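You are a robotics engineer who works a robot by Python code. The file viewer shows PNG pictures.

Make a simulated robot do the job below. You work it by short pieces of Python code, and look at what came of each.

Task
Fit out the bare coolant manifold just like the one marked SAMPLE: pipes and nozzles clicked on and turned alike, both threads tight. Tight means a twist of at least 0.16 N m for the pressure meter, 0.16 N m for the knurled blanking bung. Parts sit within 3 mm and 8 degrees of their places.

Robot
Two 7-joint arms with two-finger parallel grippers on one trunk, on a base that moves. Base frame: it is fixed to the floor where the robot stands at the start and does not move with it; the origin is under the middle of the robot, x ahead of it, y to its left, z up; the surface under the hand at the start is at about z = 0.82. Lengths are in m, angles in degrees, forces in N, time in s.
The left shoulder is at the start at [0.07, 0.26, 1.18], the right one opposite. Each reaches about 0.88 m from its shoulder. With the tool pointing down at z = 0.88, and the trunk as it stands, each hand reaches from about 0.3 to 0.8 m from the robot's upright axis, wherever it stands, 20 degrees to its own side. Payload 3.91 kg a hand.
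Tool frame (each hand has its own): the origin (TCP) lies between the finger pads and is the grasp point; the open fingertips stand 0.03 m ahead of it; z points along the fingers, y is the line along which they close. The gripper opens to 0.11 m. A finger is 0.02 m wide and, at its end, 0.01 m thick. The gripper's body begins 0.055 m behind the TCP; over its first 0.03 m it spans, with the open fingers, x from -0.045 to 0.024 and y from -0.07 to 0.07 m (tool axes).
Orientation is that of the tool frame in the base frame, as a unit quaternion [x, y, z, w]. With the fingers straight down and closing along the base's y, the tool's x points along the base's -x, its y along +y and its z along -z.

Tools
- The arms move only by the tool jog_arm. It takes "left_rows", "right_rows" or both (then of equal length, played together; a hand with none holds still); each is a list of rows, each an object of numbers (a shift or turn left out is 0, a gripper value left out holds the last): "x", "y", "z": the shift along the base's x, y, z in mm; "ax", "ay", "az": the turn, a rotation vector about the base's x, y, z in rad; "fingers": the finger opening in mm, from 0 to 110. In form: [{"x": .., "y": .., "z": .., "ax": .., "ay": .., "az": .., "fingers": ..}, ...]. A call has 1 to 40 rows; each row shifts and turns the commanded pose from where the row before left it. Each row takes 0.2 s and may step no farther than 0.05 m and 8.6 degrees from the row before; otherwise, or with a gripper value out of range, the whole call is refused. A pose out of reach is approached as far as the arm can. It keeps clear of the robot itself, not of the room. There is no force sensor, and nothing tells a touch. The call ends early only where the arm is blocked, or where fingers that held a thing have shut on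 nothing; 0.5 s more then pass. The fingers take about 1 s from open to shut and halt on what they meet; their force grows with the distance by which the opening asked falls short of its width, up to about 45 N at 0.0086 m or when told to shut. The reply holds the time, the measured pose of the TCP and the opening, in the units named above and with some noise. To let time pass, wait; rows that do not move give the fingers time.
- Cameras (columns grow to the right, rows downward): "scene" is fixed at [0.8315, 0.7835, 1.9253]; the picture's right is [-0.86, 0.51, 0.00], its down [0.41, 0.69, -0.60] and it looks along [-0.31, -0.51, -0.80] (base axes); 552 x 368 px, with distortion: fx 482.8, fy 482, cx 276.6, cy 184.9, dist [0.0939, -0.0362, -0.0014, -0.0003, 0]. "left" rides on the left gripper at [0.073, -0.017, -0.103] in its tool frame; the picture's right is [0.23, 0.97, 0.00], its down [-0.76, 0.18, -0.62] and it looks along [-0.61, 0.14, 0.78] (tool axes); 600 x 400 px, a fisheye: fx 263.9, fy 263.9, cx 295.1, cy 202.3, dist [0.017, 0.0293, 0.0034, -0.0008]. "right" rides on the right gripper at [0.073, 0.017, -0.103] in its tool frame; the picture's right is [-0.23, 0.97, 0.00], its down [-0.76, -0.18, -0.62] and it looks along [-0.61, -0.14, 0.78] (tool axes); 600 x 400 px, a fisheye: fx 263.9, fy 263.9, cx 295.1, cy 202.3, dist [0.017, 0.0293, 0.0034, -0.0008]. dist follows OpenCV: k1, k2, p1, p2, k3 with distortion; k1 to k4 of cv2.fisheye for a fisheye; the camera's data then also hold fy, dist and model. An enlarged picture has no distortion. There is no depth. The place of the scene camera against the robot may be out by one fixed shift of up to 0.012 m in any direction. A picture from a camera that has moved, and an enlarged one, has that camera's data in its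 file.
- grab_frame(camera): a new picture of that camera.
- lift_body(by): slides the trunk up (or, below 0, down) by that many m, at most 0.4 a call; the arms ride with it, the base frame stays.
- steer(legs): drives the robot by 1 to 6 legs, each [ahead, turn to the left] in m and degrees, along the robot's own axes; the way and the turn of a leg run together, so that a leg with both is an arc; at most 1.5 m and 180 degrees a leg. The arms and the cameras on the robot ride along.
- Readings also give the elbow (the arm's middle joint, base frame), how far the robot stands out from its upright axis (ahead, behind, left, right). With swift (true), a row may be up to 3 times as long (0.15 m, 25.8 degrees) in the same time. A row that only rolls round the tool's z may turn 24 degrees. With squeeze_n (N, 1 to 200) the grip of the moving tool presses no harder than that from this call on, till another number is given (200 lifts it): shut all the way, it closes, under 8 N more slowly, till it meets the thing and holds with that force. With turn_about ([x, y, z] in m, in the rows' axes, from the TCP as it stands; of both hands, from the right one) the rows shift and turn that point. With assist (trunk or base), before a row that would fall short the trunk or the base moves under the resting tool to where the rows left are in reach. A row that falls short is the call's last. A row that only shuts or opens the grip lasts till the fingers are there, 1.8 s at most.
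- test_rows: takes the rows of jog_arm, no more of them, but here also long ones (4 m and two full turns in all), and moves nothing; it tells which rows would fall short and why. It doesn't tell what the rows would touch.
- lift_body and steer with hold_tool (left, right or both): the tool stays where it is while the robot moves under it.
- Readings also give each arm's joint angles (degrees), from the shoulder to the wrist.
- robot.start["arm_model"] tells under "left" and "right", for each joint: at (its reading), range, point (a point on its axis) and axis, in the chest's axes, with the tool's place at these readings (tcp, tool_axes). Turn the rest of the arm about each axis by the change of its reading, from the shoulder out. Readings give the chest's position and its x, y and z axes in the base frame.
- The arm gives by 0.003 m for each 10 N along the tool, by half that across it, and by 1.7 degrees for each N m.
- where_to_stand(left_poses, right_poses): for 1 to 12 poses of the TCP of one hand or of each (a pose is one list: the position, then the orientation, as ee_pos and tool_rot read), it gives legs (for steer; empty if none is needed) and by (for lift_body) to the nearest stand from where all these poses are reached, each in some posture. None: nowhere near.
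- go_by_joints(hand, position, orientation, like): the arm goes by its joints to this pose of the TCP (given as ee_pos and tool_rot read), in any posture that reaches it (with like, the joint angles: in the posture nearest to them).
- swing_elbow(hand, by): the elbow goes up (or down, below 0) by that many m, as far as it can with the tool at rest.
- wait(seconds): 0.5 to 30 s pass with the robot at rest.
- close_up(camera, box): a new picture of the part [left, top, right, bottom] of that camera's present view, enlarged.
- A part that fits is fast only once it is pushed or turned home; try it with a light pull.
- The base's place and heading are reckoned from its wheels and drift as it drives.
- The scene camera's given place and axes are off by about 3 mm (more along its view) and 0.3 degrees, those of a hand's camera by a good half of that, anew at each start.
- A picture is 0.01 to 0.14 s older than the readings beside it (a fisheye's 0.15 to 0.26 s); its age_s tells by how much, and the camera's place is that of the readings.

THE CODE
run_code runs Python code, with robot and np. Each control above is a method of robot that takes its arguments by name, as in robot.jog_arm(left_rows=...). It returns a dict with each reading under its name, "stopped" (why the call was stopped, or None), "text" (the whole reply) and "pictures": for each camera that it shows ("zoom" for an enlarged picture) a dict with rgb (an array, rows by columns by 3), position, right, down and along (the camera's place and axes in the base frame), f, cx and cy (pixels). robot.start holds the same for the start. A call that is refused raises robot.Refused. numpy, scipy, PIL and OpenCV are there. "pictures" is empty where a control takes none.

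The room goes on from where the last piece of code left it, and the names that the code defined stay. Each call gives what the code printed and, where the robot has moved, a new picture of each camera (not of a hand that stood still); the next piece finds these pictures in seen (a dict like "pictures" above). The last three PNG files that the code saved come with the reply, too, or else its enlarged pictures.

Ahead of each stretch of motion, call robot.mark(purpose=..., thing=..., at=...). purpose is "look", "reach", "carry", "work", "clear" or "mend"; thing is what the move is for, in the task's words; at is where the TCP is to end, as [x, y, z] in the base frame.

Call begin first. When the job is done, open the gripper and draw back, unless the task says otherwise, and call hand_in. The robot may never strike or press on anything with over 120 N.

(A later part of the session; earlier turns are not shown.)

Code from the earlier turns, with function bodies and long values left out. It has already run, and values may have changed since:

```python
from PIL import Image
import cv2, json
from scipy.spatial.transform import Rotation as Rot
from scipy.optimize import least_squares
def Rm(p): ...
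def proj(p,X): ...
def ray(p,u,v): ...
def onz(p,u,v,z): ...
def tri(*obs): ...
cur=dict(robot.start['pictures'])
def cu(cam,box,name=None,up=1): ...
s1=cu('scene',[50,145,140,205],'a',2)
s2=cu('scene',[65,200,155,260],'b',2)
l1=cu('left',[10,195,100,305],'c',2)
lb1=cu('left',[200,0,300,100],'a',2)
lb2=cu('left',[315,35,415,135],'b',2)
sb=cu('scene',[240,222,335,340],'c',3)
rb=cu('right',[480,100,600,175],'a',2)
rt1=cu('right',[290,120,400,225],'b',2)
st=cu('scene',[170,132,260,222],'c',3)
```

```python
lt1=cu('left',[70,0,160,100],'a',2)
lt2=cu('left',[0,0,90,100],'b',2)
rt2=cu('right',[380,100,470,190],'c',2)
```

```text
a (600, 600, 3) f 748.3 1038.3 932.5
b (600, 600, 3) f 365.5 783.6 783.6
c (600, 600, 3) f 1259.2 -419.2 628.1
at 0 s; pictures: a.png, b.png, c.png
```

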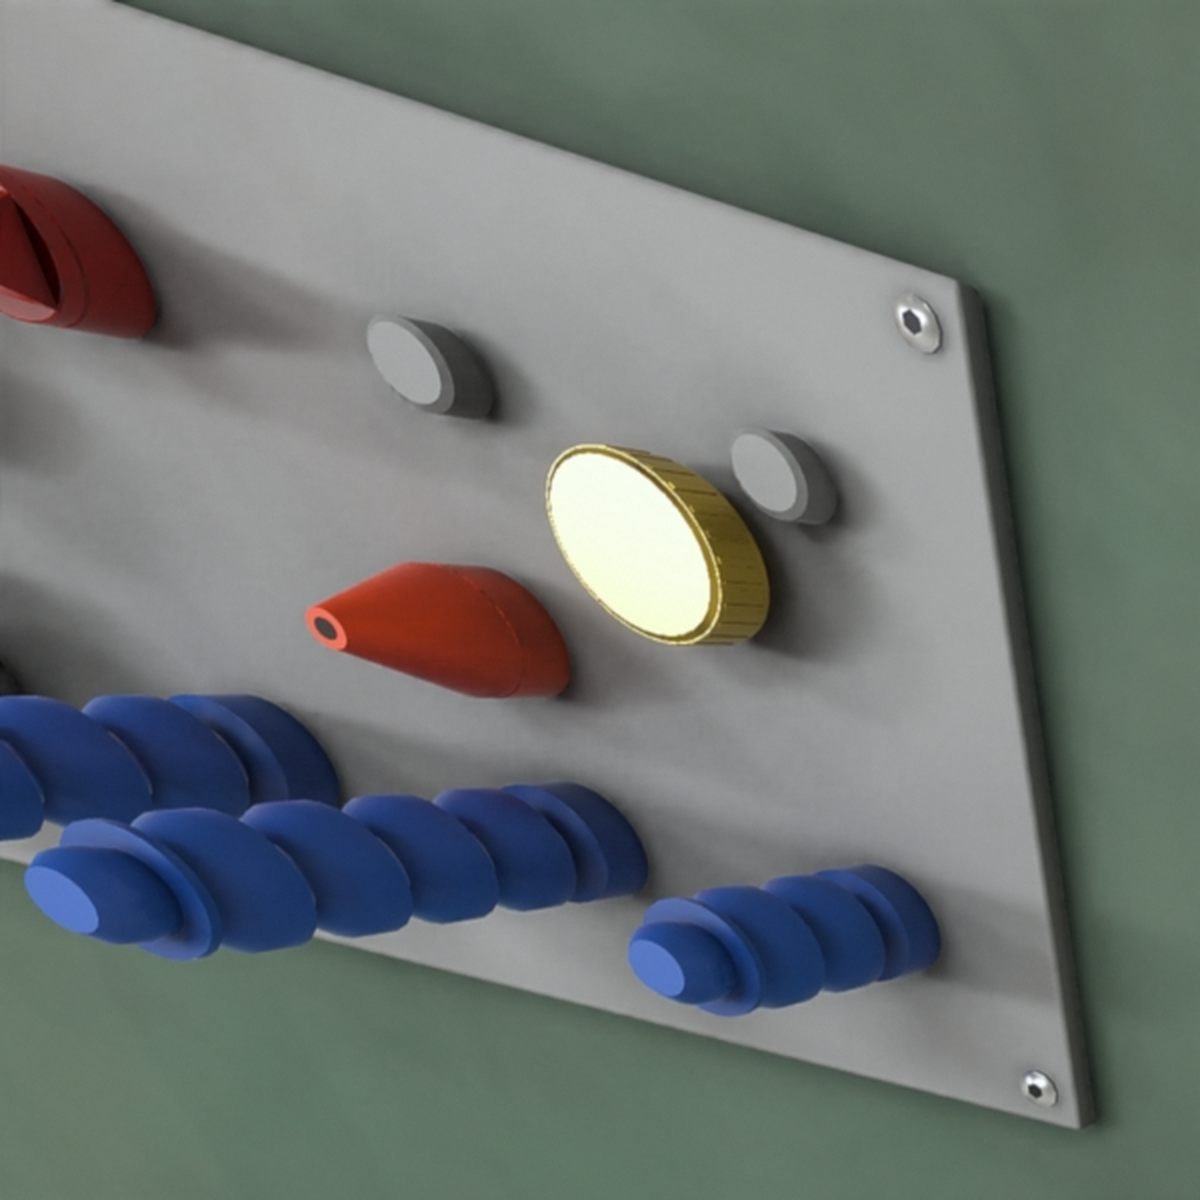

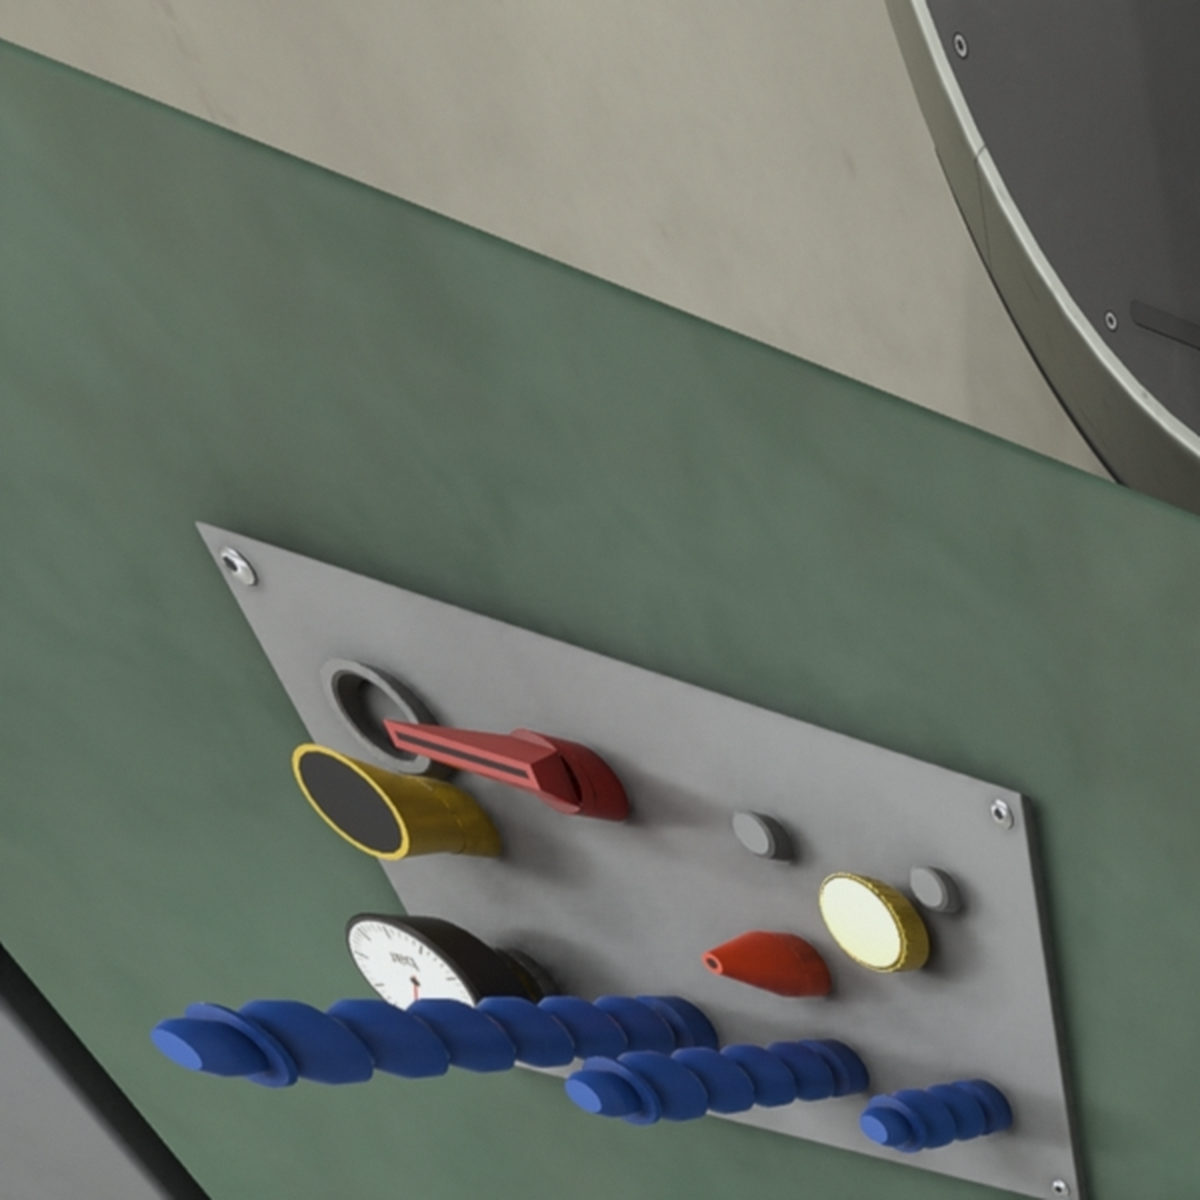

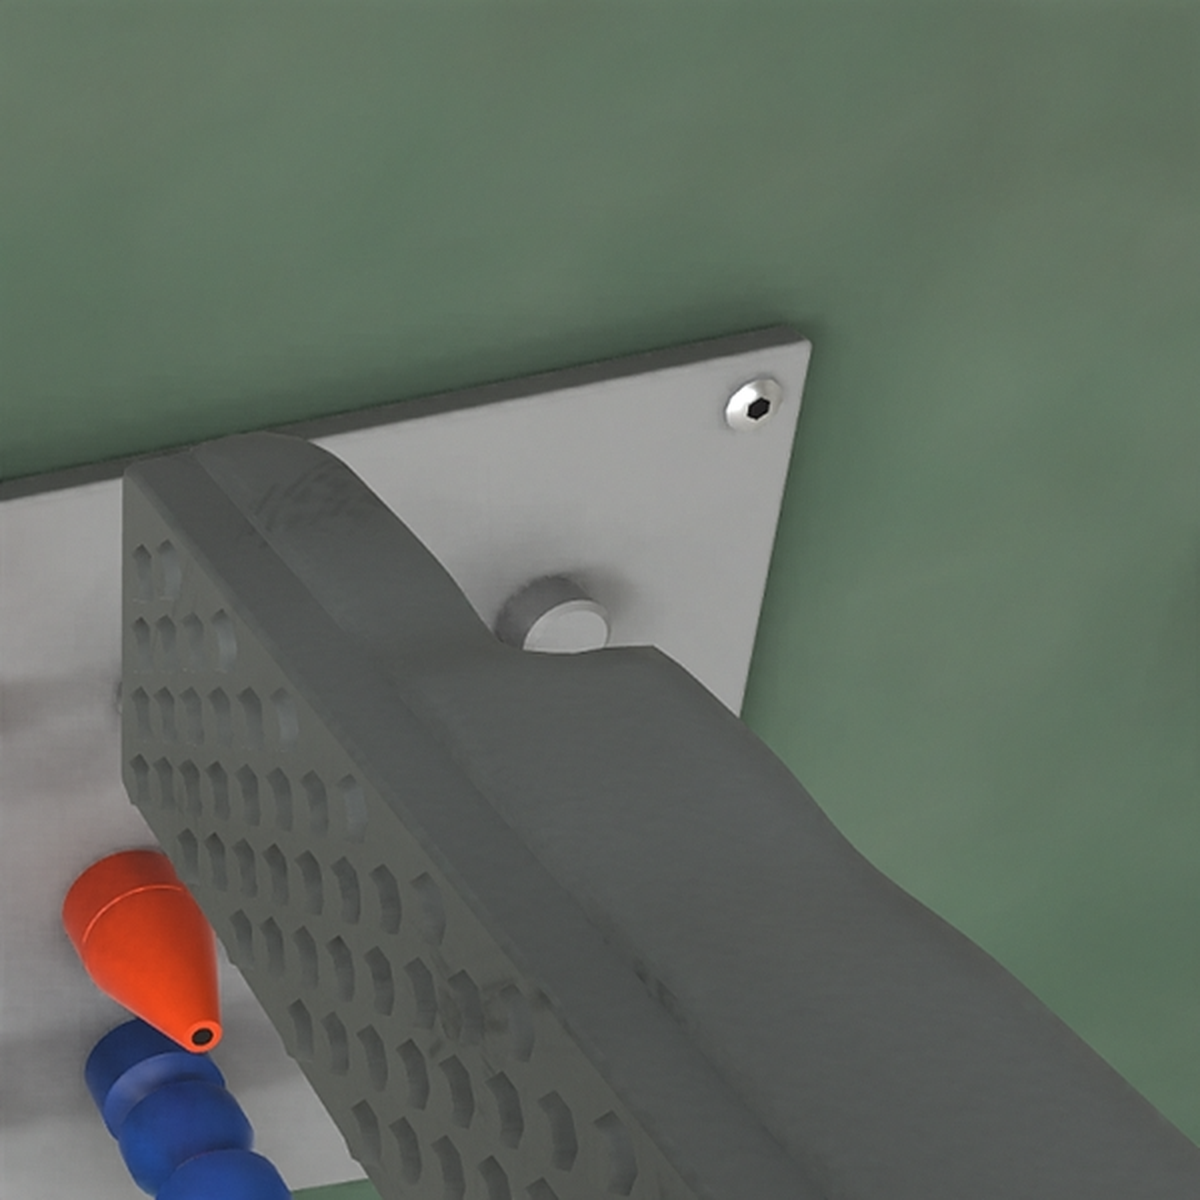

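```python
OBS=[]  # (cam, pose_id, pic, name, u, v, sigma_px)
def add(cam,pid,p,up,d,sig=0.7):
    q={k:v for k,v in p.items() if k!='rgb'}
    for n,(u,v) in d.items(): OBS.append((cam,pid,q,n,(u+.5)/up-.5,(v+.5)/up-.5,sig))
add('left','L0',lb1,2,dict(M1=(280,348),M2=(272.5,762),C1=(272,428),C2=(266,748),hb=(440.5,642.5),s1=(798,775),s2=(1167,884)))
add('left','L0',lb2,2,dict(M3=(917,517),M4=(747.5,872.5),C3=(917,596),C4=(783,872),hm=(698.5,694),s3=(373,627)))
add('scene','S',sb,3,dict(M2=(468,144),M3=(1193,910),M4=(1008,1014),C1=(628,35),C2=(500,97),C3=(1163,852),C4=(1025,930),hb=(607.5,133.5),hm=(1039.5,806),s1=(708,249.5),s2=(814,414),s3=(925.5,587)))
add('right','R0',rb,2,dict(M1=(480.5,1066),M2=(453,1141.5),M3=(1021,963),C1=(524,1094),C2=(500,1151),C3=(1072,992),C4=(1008,1062),hb=(557.5,1114.5),hm=(986,1038)))
add('right','R0',rt1,2,dict(T1=(135,351),T2=(271.5,997),yel=(417,705.5),met=(419.5,984),cone=(1149.5,697.5),f1=(628,546),f2=(630,581),f3=(906,492),f4=(907,530)))
add('scene','S',st,3,dict(T1=(870,125),T2=(365.5,330),T4=(779.5,1038.5),yel=(716,208),met=(500,258.5),cone=(847.5,529.5),pl=(535,98),pm=(675,406),ps=(813,713),bung=(1037,677),peg1=(1028,558),peg2=(1146.5,739.5),f2=(857,248),f1=(877,239),f3=(951,352),f4=(929,362)))
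add('left','L0',lt1,2,dict(T3=(912,321),T4=(1035,1089.5),cone=(326,628),bung=(630,545),peg1=(405,362),peg2=(764,473),pm=(61,899),ps=(656.5,968)))
add('left','L0',lt2,2,dict(T1=(232,563),T3=(999.5,812),T4=(1059,1187),yel=(350,802),met=(416,983),pl=(177,1046),pm=(585,1095),ps=(875,1130)))
add('right','R0',rt2,2,dict(T3=(758,408.5),cone=(202,1035.5)))
CAL={c:np.zeros(6) for c in ['scene','left','right']}; PCAL={}; LM={}
def corr(p,cam,pid=None,cal=None,pc=None):
    c=(CAL[cam] if cal is None else cal).copy()
    if pc is None: pc=PCAL.get(pid,np.zeros(6))
    c=c+pc
    R=Rm(p); R2=Rot.from_rotvec(c[3:]).as_matrix().T@R
    q=dict(p); q['position']=np.array(p['position'])+R.T@c[:3]; q['right'],q['down'],q['along']=R2
    return q
def BA(verbose=True,extra=None):
    names=sorted({o[3] for o in OBS if len({q[1] for q in OBS if q[3]==o[3]})>1})
    obs=[o for o in OBS if o[3] in names]
    pids=sorted({o[1] for o in obs if o[0]!='scene'})
    cams=['scene','left','right']
    X0=[LM[n] if n in LM else tri(*[(o[2],o[4],o[5]) for o in obs if o[3]==n])[0] for n in names]
    x0=np.concatenate([CAL[c] for c in cams]+[PCAL.get(p,np.zeros(6)) for p in pids]+X0)
    Rs=np.array([Rm(o[2]) for o in obs]); Ps=np.array([o[2]['position'] for o in obs])
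    ci=np.array([cams.index(o[0]) for o in obs]); pi=np.array([pids.index(o[1]) if o[1] in pids else -1 for o in obs]); ni=np.array([names.index(o[3]) for o in obs])
    F=np.array([[o[2]['f'],o[2]['cx'],o[2]['cy'],o[4],o[5],o[6]] for o in obs])
    n0=18+6*len(pids)
    def res(x):
        C=x[:18].reshape(3,6); P=np.vstack([x[18:n0].reshape(-1,6),np.zeros(6)]); X=x[n0:].reshape(-1,3)
        c=C[ci]+P[pi]
        v=np.einsum('nij,nj->ni',Rs,X[ni]-Ps)-c[:,:3]
        v=Rot.from_rotvec(-c[:,3:]).apply(v)
        e=np.stack([F[:,0]*v[:,0]/v[:,2]+F[:,1]-F[:,3],F[:,0]*v[:,1]/v[:,2]+F[:,2]-F[:,4]],1)/F[:,5:6]
        r=[e.ravel(),C[0,:3]/0.008,C[0,3:]/0.005,C[1:,:3].ravel()/0.0015,C[1:,3:].ravel()/0.003,P[:-1,:3].ravel()/0.0003,P[:-1,3:].ravel()/0.0008]
        D=dict(zip(names,X))
        for g in (['M1','M2','M3','M4'],['T1','T2','T3','T4'],['C1','C2','C3','C4','hb','hm'],['s1','s2','s3'],['f1','f2','f3','f4']):
            z=np.array([D[k][2] for k in g]); r.append((z-z.mean())/0.0001)
        if extra: r.append(extra(D,C))
        return np.concatenate(r)
    s=least_squares(res,x0,x_scale=0.001,loss='soft_l1',f_scale=2.0)
    x=s.x; cov=np.linalg.pinv(s.jac.T@s.jac); sd=np.sqrt(np.diag(cov))
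    for i,c in enumerate(cams): CAL[c]=x[6*i:6*i+6]
    for i,p in enumerate(pids): PCAL[p]=x[18+6*i:24+6*i]
    for i,n in enumerate(names): LM[n]=x[n0+3*i:n0+3*i+3]
    e=s.fun[:2*len(obs)].reshape(-1,2)
    print('rms',np.sqrt((e**2).mean()),'bad',[(o[1],o[3],ee.round(1)) for o,ee in zip(obs,e) if np.abs(ee).max()>2.5])
    for i,c in enumerate(cams): print(c,CAL[c]*1000,'sd',sd[6*i:6*i+6]*1000)
    for i,n in enumerate(names):
        if verbose is True or (verbose and n in verbose): print(n,LM[n],(sd[n0+3*i:n0+3*i+3]*1000).round(1))
BA()
```

```text
rms 0.354051742182743 bad []
scene [-0.0593 -4.1395 -3.9279  3.7111  1.3676 -1.5904] sd [3.7851 3.3712 4.949  2.447  2.9352 2.3604]
left [ 0.0716 -1.694   1.4807 -0.564   0.2509 -1.4607] sd [1.3235 1.4883 1.3829 2.3355 1.7891 1.8622]
right [ 0.1127  1.526  -1.2758 -1.9794 -0.3721  2.4194] sd [1.4285 1.4528 1.3374 2.4907 1.8768 1.836 ]
C1 [0.5062 0.1908 0.8603] [1.6 1.3 2.2]
C2 [0.5455 0.19   0.8603] [1.6 1.3 2.2]
C3 [0.5116 0.4597 0.8603] [1.7 2.  2.2]
C4 [0.5512 0.459  0.8603] [1.8 2.  2.2]
M1 [0.4988 0.1835 0.8307] [1.6 1.3 2.3]
M2 [0.5527 0.1825 0.8307] [1.7 1.3 2.3]
M3 [0.5046 0.4673 0.8307] [1.7 2.  2.3]
M4 [0.5586 0.4662 0.8307] [1.8 2.1 2.3]
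T1 [ 0.4716 -0.16    0.8317] [1.6 1.7 2.2]
T2 [ 0.6053 -0.163   0.8317] [1.9 1.7 2.2]
T3 [0.4764 0.0735 0.8317] [1.5 1.2 2.2]
T4 [0.6099 0.0708 0.8317] [1.8 1.3 2.2]
bung [0.5209 0.0252 0.8511] [1.6 1.6 2.6]
cone [ 0.5441 -0.0189  0.8713] [1.6 1.3 2.1]
f1 [ 0.4993 -0.0934  0.8712] [1.6 1.4 2.1]
f2 [ 0.5052 -0.0937  0.8712] [1.6 1.4 2.1]
f3 [ 0.4997 -0.0536  0.8711] [1.6 1.3 2.1]
f4 [ 0.506  -0.0537  0.8712] [1.6 1.4 2.1]
hb [0.5261 0.2149 0.8603] [1.6 1.3 2.2]
hm [0.5308 0.4349 0.8603] [1.7 1.9 2.2]
met [ 0.5772 -0.1352  0.8684] [1.8 1.6 2.1]
peg1 [ 0.5036 -0.014   0.8402] [1.6 1.8 2.7]
peg2 [0.5049 0.0462 0.8405] [1.6 1.6 2.7]
pl [ 0.5781 -0.0772  0.9792] [1.7 1.8 2. ]
pm [ 0.5795 -0.0157  0.9406] [1.7 1.6 2.1]
ps [0.5809 0.0443 0.9007] [1.7 1.4 2.2]
s1 [0.5274 0.2701 0.8821] [1.6 1.4 2.2]
s2 [0.5287 0.3248 0.8821] [1.6 1.5 2.2]
s3 [0.53   0.3798 0.8821] [1.7 1.7 2.2]
yel [ 0.5251 -0.1275  0.8637] [1.7 1.6 2.1]
at 0 s; pictures: none, as the robot has not moved
```

```python
add('scene','S',s1,2,dict(Scone=(344,78),SM1=(607,270),SC1=(546,218),Sf1=(489,346),Sf2=(455,356)))
add('left','L0',l1,2,dict(SM1=(511,67),SC1=(441,156),Scone=(207,1005),Sf1=(638,812),Sf2=(650,825)))
BA(['Scone','SM1','SC1','Sf1','Sf2','hb','T1','M1'])
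S1=corr(s1,'scene');S2=corr(s2,'scene')
zt=LM['SC1'][2]; zf=LM['Sf1'][2]
h=lambda u:(u+.5)/2-.5
cs=[onz(S1,h(546),h(218),zt),onz(S1,h(364),h(288),zt),onz(S2,h(786),h(478),zt),onz(S2,h(585),h(567),zt)]
print(np.array(cs))
d=(cs[2]+cs[3]-cs[0]-cs[1])/2; print('sample bar dir',np.degrees(np.arctan2(d[1],d[0])),np.linalg.norm(d)); sdir=d/np.linalg.norm(d); sc=np.mean(cs,0)
fs=[onz(S1,h(u),h(v),zf) for u,v in [(489,346),(455,356),(555,503),(520,515)]]
d=(fs[2]+fs[3]-fs[0]-fs[1])/2; print('sample flat dir',np.degrees(np.arctan2(d[1],d[0])),np.mean(fs,0),sc+0.055*sdir)
d=LM['hm']-LM['hb'];print('bare dir',np.degrees(np.arctan2(d[1],d[0])))
d=LM['f3']+LM['f4']-LM['f1']-LM['f2'];print('tray flat dir',np.degrees(np.arctan2(d[1],d[0])))
def onaxis(p,u,v,xy):
    o,d=ray(p,u,v); t=np.dot(np.array(xy[:2])-o[:2],d[:2])/np.dot(d[:2],d[:2]); X=o+t*d; return X,np.linalg.norm(X[:2]-xy[:2])
print('sample meter',onaxis(S2,h(599),h(335),sc+0.11*sdir),zt)
L1=corr(l1,'left','L0')
print('sample bung',onaxis(L1,h(530),h(260),sc-0.11*sdir)); print('sample yel',onaxis(L1,h(396),h(563),sc-0.055*sdir))
def side(p,xy,z0,z1,hw=0.03,res=8000,zref=0):
    o=np.array(p['position']); a=np.array([xy[0]-o[0],xy[1]-o[1],0]); a/=np.linalg.norm(a); r=np.array([a[1],-a[0],0])
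    us=np.arange(-hw,hw,1/res); zs=np.arange(z1,z0,-1/res); U,Z=np.meshgrid(us,zs)
    X=np.array([xy[0],xy[1],0])+U[...,None]*r+Z[...,None]*np.array([0,0,1])
    uv=proj(p,X.reshape(-1,3)).reshape(*U.shape,2).astype(np.float32)
    im=cv2.remap(np.ascontiguousarray(p['rgb']),uv[...,0],uv[...,1],cv2.INTER_CUBIC)
    for k in range(int(np.ceil((z0-zref)*200)),int((z1-zref)*200)+1):
        y=int((z1-zref-k/200)*res); cv2.line(im,(0,y),(15,y),(255,255,0),1); cv2.line(im,(im.shape[1]//2-4,y),(im.shape[1]//2+4,y),(255,255,255),1);cv2.putText(im,str(k*5),(17,y+4),0,0.4,(255,255,0),1)
    for k in range(-int(hw*200),int(hw*200)+1):
        x=int((hw+k/200)*res); cv2.line(im,(x,0),(x,10),(255,255,0),1)
    return im
ims=[side(L1,sc-k*sdir,zt-0.015,zt+0.19,0.026,6000,zt) for k in (0.11,0.055,0)]
Image.fromarray(np.hstack(ims)).save('a.png')
```

```text
rms 0.3429052313008392 bad []
scene [ 0.3491 -2.843  -3.5998  4.6515  1.064  -1.5456] sd [3.3083 2.6197 4.9133 1.8616 2.6336 2.1599]
left [ 0.0519 -1.6682  1.4696 -0.537   0.3329 -1.3358] sd [1.3203 1.47   1.3773 2.211  1.766  1.8386]
right [ 0.0959  1.5289 -1.3019 -1.8926 -0.4058  2.4474] sd [1.4274 1.4463 1.3401 2.4766 1.8768 1.8347]
M1 [0.4988 0.1835 0.8306] [1.6 1.3 2.3]
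SC1 [ 0.818  -0.1745  0.9312] [2.4 2.  2.1]
SM1 [ 0.8108 -0.1823  0.901 ] [2.4 2.  2.2]
Scone [ 0.8409 -0.0407  1.1224] [2.4 1.7 1.6]
Sf1 [ 0.8383 -0.0053  1.0828] [2.4 1.6 1.7]
Sf2 [ 0.8443 -0.0061  1.0827] [2.4 1.6 1.7]
T1 [ 0.4716 -0.16    0.8316] [1.6 1.7 2.2]
hb [0.5261 0.215  0.8602] [1.6 1.3 2.2]
[[ 0.818  -0.1746  0.9312]
 [ 0.8575 -0.1755  0.9312]
 [ 0.8236  0.0952  0.9312]
 [ 0.8634  0.0942  0.9312]]
sample bar dir 88.76946921481468 0.269810062182134
sample flat dir 88.23419510210584 [0.8419 0.0145 1.0828] [0.8418 0.0148 0.9312]
bare dir 88.75227827600982
tray flat dir 89.12209675384096
sample meter (array([0.8431, 0.0698, 0.9637]), np.float64(6.991211913455272e-05)) 0.9311500389533734
sample bung (array([ 0.8376, -0.1506,  0.9457]), np.float64(0.0007887599402981254))
sample yel (array([ 0.839 , -0.0956,  1.0347]), np.float64(0.000635039201363984))
at 0 s; pictures: a.png
```

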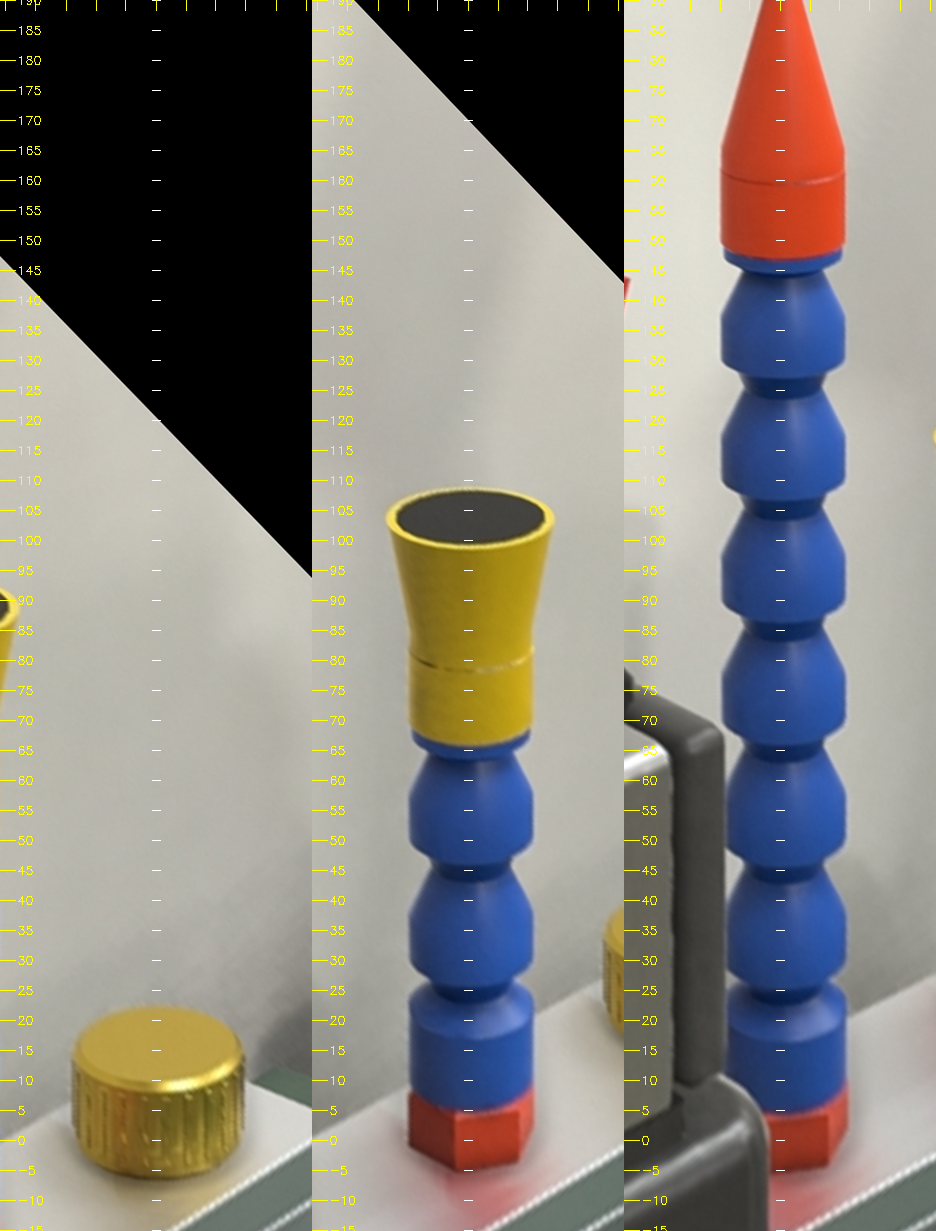

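```python
for i in range(4):
    r=robot.grab_frame(camera='left'); p=r['pictures']['left']; print(list(r.keys()),p['position'],p['right'],p['along'])
print(r['text'])
P0=np.array(robot.start['left_ee_pos'])
def tr(pts,P0=P0,y0=0):
    rows=[];p=np.array(P0);y=y0
    for q in pts:
        d=(np.array(q[:3])-p)*1000; rows.append(dict(x=d[0],y=d[1],z=d[2],az=np.radians(q[3]-y)));p=np.array(q[:3]);y=q[3]
    r=robot.test_rows(left_rows=rows); print(r['text']); return r
r=tr([(0.521,0.025,0.96,-35),(0.521,0.025,0.87,-35),(0.521,0.025,0.96,-35),(0.526,0.215,0.93,0),(0.526,0.215,0.895,0),(0.526,0.215,0.895,-150),(0.526,0.215,0.895,-300)])
print(r.keys())
r=tr([(0.525,-0.1275,1.04,25),(0.525,-0.1275,0.87,25)])
r=tr([(0.577,-0.135,1.0,0),(0.577,-0.135,0.88,0)])
r=tr([(0.502,-0.074,1.0,-90),(0.502,-0.074,0.86,-90),(0.502,-0.074,1.0,-90),(0.53,0.38,1.08,-90),(0.53,0.38,1.0,-90)])
g1=cu('scene',[235,130,335,250],'a',2)
g2=cu('scene',[215,0,305,90],'b',2)
```

```text
['stopped', 'text', 'taken', 'pictures'] [0.4771 0.2966 1.2306] [-0.2276  0.9737 -0.0001] [ 0.6061  0.1417 -0.7826]
['stopped', 'text', 'taken', 'pictures'] [0.4771 0.2966 1.2306] [-0.2276  0.9737 -0.0001] [ 0.6061  0.1417 -0.7826]
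['stopped', 'text', 'taken', 'pictures'] [0.4771 0.2966 1.2306] [-0.2276  0.9737 -0.0001] [ 0.6061  0.1417 -0.7826]
['stopped', 'text', 'taken', 'pictures'] [0.4771 0.2966 1.2306] [-0.2276  0.9737 -0.0001] [ 0.6061  0.1417 -0.7826]
taken
every row is in reach
dict_keys(['stopped', 'text', 'every row is in reach', 'pictures'])
left hand would fall short: row 1, 2 (row 1: joint 5, 7 at its end (1 is at the shoulder); short by 0.269 m and 14.0 degrees; no clear posture reaches the last pose from here; it does with the tool turned by [-14.0, -6.0, 0.0] degrees about the base axes; with assist the robot looks for a place from which the rows are in reach)
left hand would fall short: row 1, 2 (row 1: the arm would meet the robot's body; short by 0.051 m and 0.0 degrees; no clear posture reaches the last pose from here; it does with the base 0.1 m ahead and 0.0 to the left; it does with the tool turned by [-15.0, 0.0, 0.0] degrees about the base axes; with assist the robot looks for a place from which the rows are in reach)
every row is in reach
a (372, 552, 3) f 1497.1 250.0 170.2
b (372, 552, 3) f 2040.9 345.6 771.7
at 0 s; pictures: scene, a.png, b.png
```

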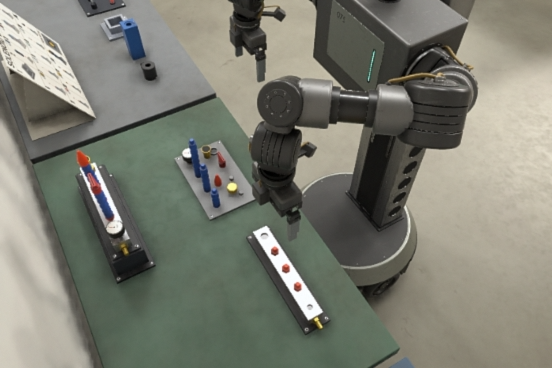

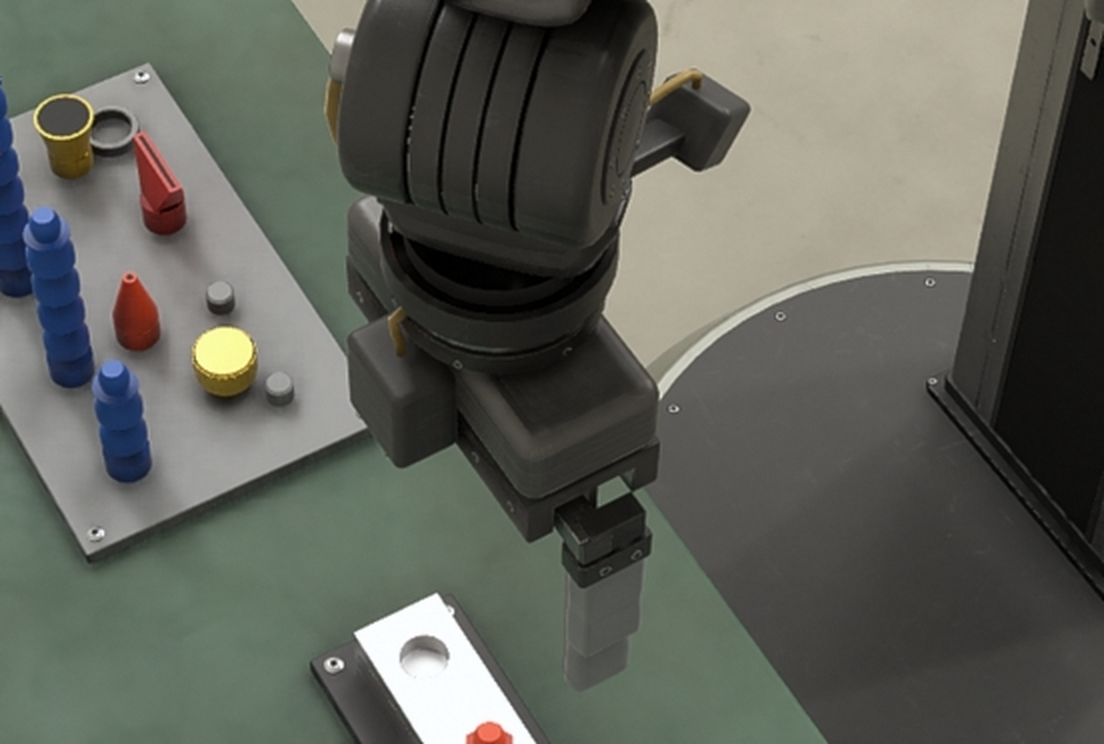

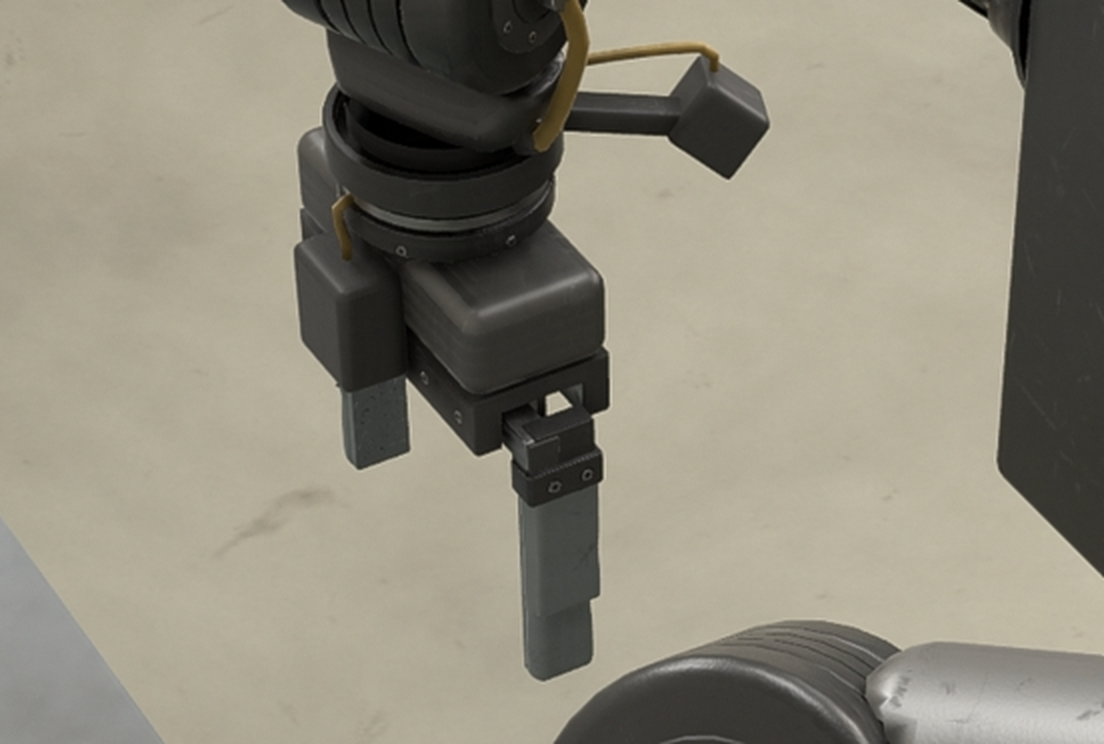

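```python
R0=Rot.from_quat([0,1,0,0])
def quat(yaw): return (Rot.from_euler('z',yaw,degrees=True)*R0).as_quat()
poses=[(0.521,0.025,0.87,-35),(0.525,-0.1275,0.865,20),(0.577,-0.135,0.88,-20),(0.578,-0.077,0.97,-20),(0.578,-0.077,1.05,-20),(0.531,0.435,0.9,0),(0.53,0.38,1.0,-90),(0.529,0.325,1.07,-90)]
print(robot.where_to_stand(left_poses=[list(p[:3])+list(quat(p[3])) for p in poses])['text'])
def trh(pts,hd):
    Rz=Rot.from_euler('z',-hd,degrees=True)
    return tr([tuple(Rz.apply(p[:3]))+(p[3]-hd,) for p in pts])
for hd in (-15,-20):
    print('==',hd)
    for yw in (20,0,-20,-40):
        print('yel',yw,end=' ');trh([(0.525,-0.1275,1.0,-60),(0.525,-0.1275,0.865,-60),(0.525,-0.1275,0.865,yw)],hd)
    print('met',end=' ');trh([(0.577,-0.135,1.05,-60),(0.577,-0.135,0.88,-60)],hd)
    for yw in (40,20,0,-20):
        print('hb',yw,end=' ');trh([(0.526,0.215,0.9,-40),(0.526,0.215,0.9,yw),(0.526,0.215,0.9,yw-150),(0.526,0.215,0.9,yw-300)],hd)
        print('hm',yw,end=' ');trh([(0.531,0.435,0.9,-40),(0.531,0.435,0.9,yw),(0.531,0.435,0.9,yw-150),(0.531,0.435,0.9,yw-300)],hd)
```

```text
legs: [[0.0, -45.0], [0.1061, 0.0], [0.0, 45.0]]
by: 0.0
== -15
yel 20 left hand would fall short: row 3 (row 3: joint 5, 7 at its end (1 is at the shoulder); short by 0.002 m and 26.0 degrees; another posture of the arm reaches the last pose; with assist the robot looks for a place from which the rows are in reach)
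yel 0 left hand would fall short: row 3 (row 3: joint 5, 7 at its end (1 is at the shoulder); short by 0.001 m and 6.0 degrees; another posture of the arm reaches the last pose; with assist the robot looks for a place from which the rows are in reach)
yel -20 every row is in reach
yel -40 every row is in reach
met every row is in reach
hb 40 left hand would fall short: row 2, 3 (row 2: joint 5, 7 at its end (1 is at the shoulder); short by 0.003 m and 36.0 degrees; another posture of the arm reaches the last pose; with assist the robot looks for a place from which the rows are in reach)
hm 40 every row is in reach
hb 20 left hand would fall short: row 2, 3 (row 2: joint 5, 7 at its end (1 is at the shoulder); short by 0.001 m and 17.0 degrees; another posture of the arm reaches the last pose; with assist the robot looks for a place from which the rows are in reach)
hm 20 every row is in reach
hb 0 every row is in reach
hm 0 every row is in reach
hb -20 every row is in reach
hm -20 left hand would fall short: row 4 (row 4: joint 3, 7 at its end (1 is at the shoulder); short by 0.002 m and 14.0 degrees; another posture of the arm reaches the last pose; with assist the robot looks for a place from which the rows are in reach)
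== -20
yel 20 left hand would fall short: row 3 (row 3: joint 5, 7 at its end (1 is at the shoulder); short by 0.002 m and 32.0 degrees; another posture of the arm reaches the last pose; with assist the robot looks for a place from which the rows are in reach)
yel 0 left hand would fall short: row 3 (row 3: joint 5, 7 at its end (1 is at the shoulder); short by 0.001 m and 12.0 degrees; another posture of the arm reaches the last pose; with assist the robot looks for a place from which the rows are in reach)
yel -20 every row is in reach
yel -40 every row is in reach
met every row is in reach
hb 40 left hand would fall short: row 2, 3 (row 2: joint 5, 7 at its end (1 is at the shoulder); short by 0.001 m and 39.0 degrees; another posture of the arm reaches the last pose; with assist the robot looks for a place from which the rows are in reach)
hm 40 every row is in reach
hb 20 left hand would fall short: row 2, 3 (row 2: joint 5, 7 at its end (1 is at the shoulder); short by 0.002 m and 19.0 degrees; another posture of the arm reaches the last pose; with assist the robot looks for a place from which the rows are in reach)
hm 20 every row is in reach
hb 0 every row is in reach
hm 0 every row is in reach
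hb -20 every row is in reach
hm -20 left hand would fall short: row 4 (row 4: joint 3, 5, 7 at its end (1 is at the shoulder); short by 0.0 m and 17.0 degrees; another posture of the arm reaches the last pose; with assist the robot looks for a place from which the rows are in reach)
at 0 s; pictures: scene
```

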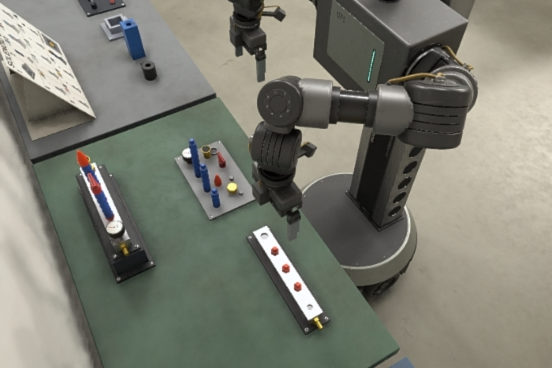

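```python
LOG=[]
def show(r):
    global LAST
    LAST=r
    R=Rot.from_quat(r['left_tool_rot']); M=R.as_matrix()
    yaw=np.degrees(np.arctan2(-M[1,0],-M[0,0]))
    LOG.append({k:v for k,v in r.items() if k!='pictures'})
    print('t',r['clock'],'stop',r['stopped'],'pos',r['left_ee_pos'],'yaw %.2f'%yaw,'tilt',np.degrees(M[:2,2]).round(2),'w',r['left_gripper_width'],'q',r['left_joint angles'],'chest',r['chest position'])
robot.mark(purpose='reach',thing='knurled blanking bung',at=[0.521,0.025,0.868])
r=robot.steer(legs=[[0,-15]]); show(r); print(r['text'])
```

```text
t 1.5 stop None pos [0.6122, 0.1603, 1.1259] yaw -15.17 tilt [-0.13 -0.1 ] w 0.1098 q [130.3, 31.6, -121.2, 88.8, -83.7, 33.6, 139.6] chest [0.0002, 0.0009, 1.1798]
clock: 1.5
left_ee_pos: [0.6122, 0.1603, 1.1259]
left_tool_rot: [0.132, 0.991, -0.001, -0.001]
left_gripper_width: 0.1098
left_joint angles: [130.3, 31.6, -121.2, 88.8, -83.7, 33.6, 139.6]
left_elbow: [0.439, 0.3312, 1.3858]
right_ee_pos: [0.3065, -0.2344, 1.1043]
right_tool_rot: [0.132, 0.991, 0.0, 0.001]
right_gripper_width: 0.1099
right_joint angles: [129.2, 25.1, -94.8, 134.8, -71.8, 33.3, -156.2]
right_elbow: [0.2343, -0.4688, 1.4024]
trunk travel left (down, up): [-0.69, 0.25]
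robot x, y, heading: [0.0037, -0.0007, -15.3]
stands out: [0.603, 0.284, 0.52, 0.458]
chest position: [0.0002, 0.0009, 1.1798]
chest axes: [[0.9652, -0.2615, -0.0002], [0.2615, 0.9652, -0.0009], [0.0004, 0.0008, 1.0]]
at 2 s; pictures: scene, right, left
```

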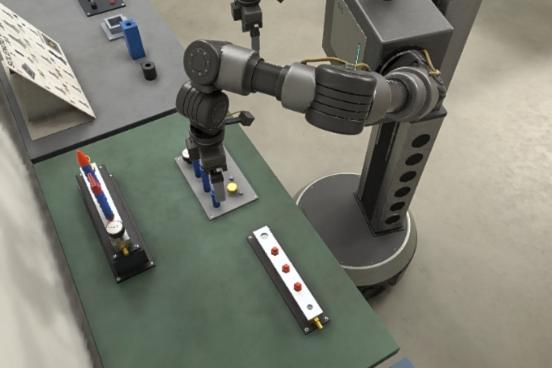

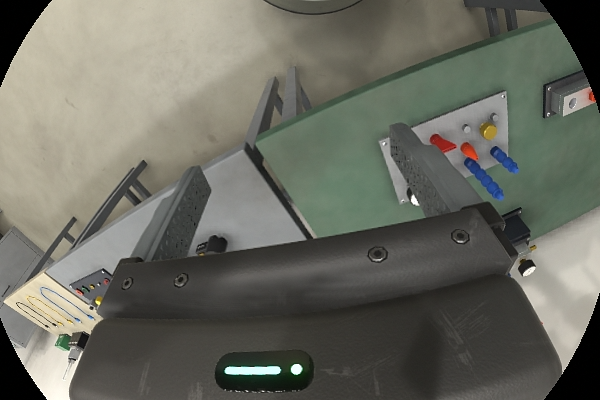

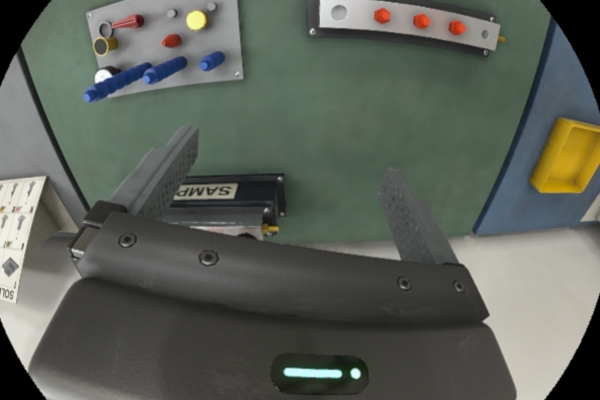

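```python
from scipy.ndimage import map_coordinates, gaussian_filter, label
def refresh(cams=('left',)):
    for c in cams: cur[c]=robot.grab_frame(camera=c)['pictures'][c]
def zoomat(cam,X,half,minpx=None):
    p=cur[cam]; X=np.array(X,float)
    pts=X+half*np.array([[1,1,0],[1,-1,0],[-1,1,0],[-1,-1,0],[0,0,1],[0,0,-1]])
    uv=proj(corr(p,cam),pts); lo,hi=uv.min(0),uv.max(0); c=(lo+hi)/2
    H,W=p['rgb'].shape[:2]; s=max((hi-lo).max(),minpx or (60 if cam=='scene' else 60))/2
    b=[max(0,c[0]-s),max(0,c[1]-s),min(W,c[0]+s),min(H,c[1]+s)]
    return robot.close_up(camera=cam,box=[int(round(v)) for v in b])['pictures']['zoom']
def rect(p,X,half,N=300):
    g=(np.arange(N)-(N-1)/2)*2*half/N; U,V=np.meshgrid(g,g)   # image right = +y, down = +x
    P=np.array(X)+np.stack([V,U,0*U],-1)
    uv=proj(p,P.reshape(-1,3)).reshape(N,N,2).astype(np.float32)
    return cv2.remap(np.ascontiguousarray(p['rgb']),uv[...,0],uv[...,1],cv2.INTER_CUBIC)
def fitcirc(im,half,r,search=0.003,arc=None,rs=(0.88,1.12)):
    N=im.shape[0]; k=N/2/half; g=gaussian_filter(im.astype(float),(1.5,1.5,0))
    gy,gx=np.gradient(g,axis=(0,1))
    th=np.radians(np.arange(0,360,5.) if arc is None else np.arange(arc[0],arc[1],3.)); cx,sy=np.cos(th),np.sin(th) # world angle
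    def score(a,b,rr):
        a,b,rr=np.broadcast_arrays(a,b,rr)
        v=(N-1)/2+k*(a[...,None]+rr[...,None]*cx); u=(N-1)/2+k*(b[...,None]+rr[...,None]*sy)
        s=0
        for c in range(3): s=s+(map_coordinates(gy[...,c],[v,u],order=1)*cx+map_coordinates(gx[...,c],[v,u],order=1)*sy)**2
        return (s**0.25).mean(-1)
    a=b=0;rr=r;S=search;dr=(rs[1]-rs[0])/2*r
    for it,n in enumerate((25,11,11)):
        A,B,Q=np.meshgrid(a+np.linspace(-S,S,n),b+np.linspace(-S,S,n),rr+np.linspace(-dr,dr,9),indexing='ij')
        s=score(A,B,Q); i=np.unravel_index(s.argmax(),s.shape); a,b,rr=A[i],B[i],Q[i]; S=S*3/n; dr/=3.5
    return a,b,rr
def fitdark(im,half):
    N=im.shape[0]; k=N/2/half; g=im.astype(float).mean(2)
    d=gaussian_filter(g,0.0009*k)-gaussian_filter(g,0.0018*k)
    V,U=np.mgrid[:N,:N]; d[np.hypot(U-N/2,V-N/2)>0.0035*k]=1e3
    v,u=np.unravel_index(d.argmin(),d.shape)
    for _ in range(4):
        m=np.hypot(U-u,V-v)<0.0021*k; lo=np.percentile(g[m],5); hi=np.percentile(g[m],75)
        w=np.clip(((lo+hi)/2+0.1*(hi-lo)-g)/(0.3*(hi-lo)),0,1)*m; u=(w*U).sum()/w.sum(); v=(w*V).sum()/w.sum()
    return (v-(N-1)/2)/k,(u-(N-1)/2)/k,0.0015
RAD=dict(hb=0.0105,hm=0.0072,s1=0.0044,s2=0.0044,s3=0.0044,ps=0.0044,pm=0.0044,pl=0.0044,bung=0.0128,peg1=0.005,peg2=0.005,cone=0.0018,yel=0.0122,met=0.0165)
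def meas(cam,X,r,pid=None,half=None,arc=None,search=0.003,txt='',rs=(0.88,1.12),p=None):
    X=np.array(X,float); half=half or (max(0.007,(r or 0)+0.005))
    if p is None: p=zoomat(cam,X,half)
    q=corr(p,cam,pid); im=rect(q,X,half)
    a,b,rr=fitdark(im,half) if r is None else fitcirc(im,half,r,search,arc,rs)
    k=im.shape[0]/2/half; c=(im.shape[0]-1)/2
    for t in np.radians(np.arange(0,360,15)): cv2.circle(im,(int(round(c+k*(b+rr*np.sin(t)))),int(round(c+k*(a+rr*np.cos(t))))),1,(0,255,0),-1)
    cv2.drawMarker(im,(int(c),int(c)),(255,0,255),0,10,1)
    cv2.putText(im,'%s %.2f %.2f r%.2f'%(txt,a*1e3,b*1e3,rr*1e3),(3,14),0,0.5,(0,255,255),1)
    Y=X+[a,b,0]; return Y,rr,im,p,proj(q,Y)
def mont(ims,name='a.png',n=5):
    n=min(n,len(ims)); ims=ims+[0*ims[0]]*(-len(ims)%n)
    Image.fromarray(np.vstack([np.hstack(ims[i:i+n]) for i in range(0,len(ims),n)])).save(name)
def survey(cam,pid,names,file='a.png',sig=1.0):
    ims=[]
    OBS[:]=[o for o in OBS if not(o[1]==pid and o[3] in names)]
    for n in names:
        try: Y,rr,im,p,uv=meas(cam,LM[n],RAD.get(n),pid,txt=n)
        except Exception as e: print(n,e); continue
        add(cam,pid,p,1,{n:uv},sig); ims.append(im)
    mont(ims,file)
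def drop(pid,names): OBS[:]=[o for o in OBS if not(o[1]==pid and o[3] in names)]
refresh(('left','right','scene'))
survey('left','L1',['T1','T2','T4','M2','M4','hb','hm','s1','s2','s3','ps','pm','pl','bung','peg1','peg2','cone','yel'],'a.png')
survey('right','R1',['T1','T3','M1','M2','hb','ps','pm','bung','peg1','peg2','cone'],'b.png')
```

```text
at 2 s; pictures: a.png, b.png
```

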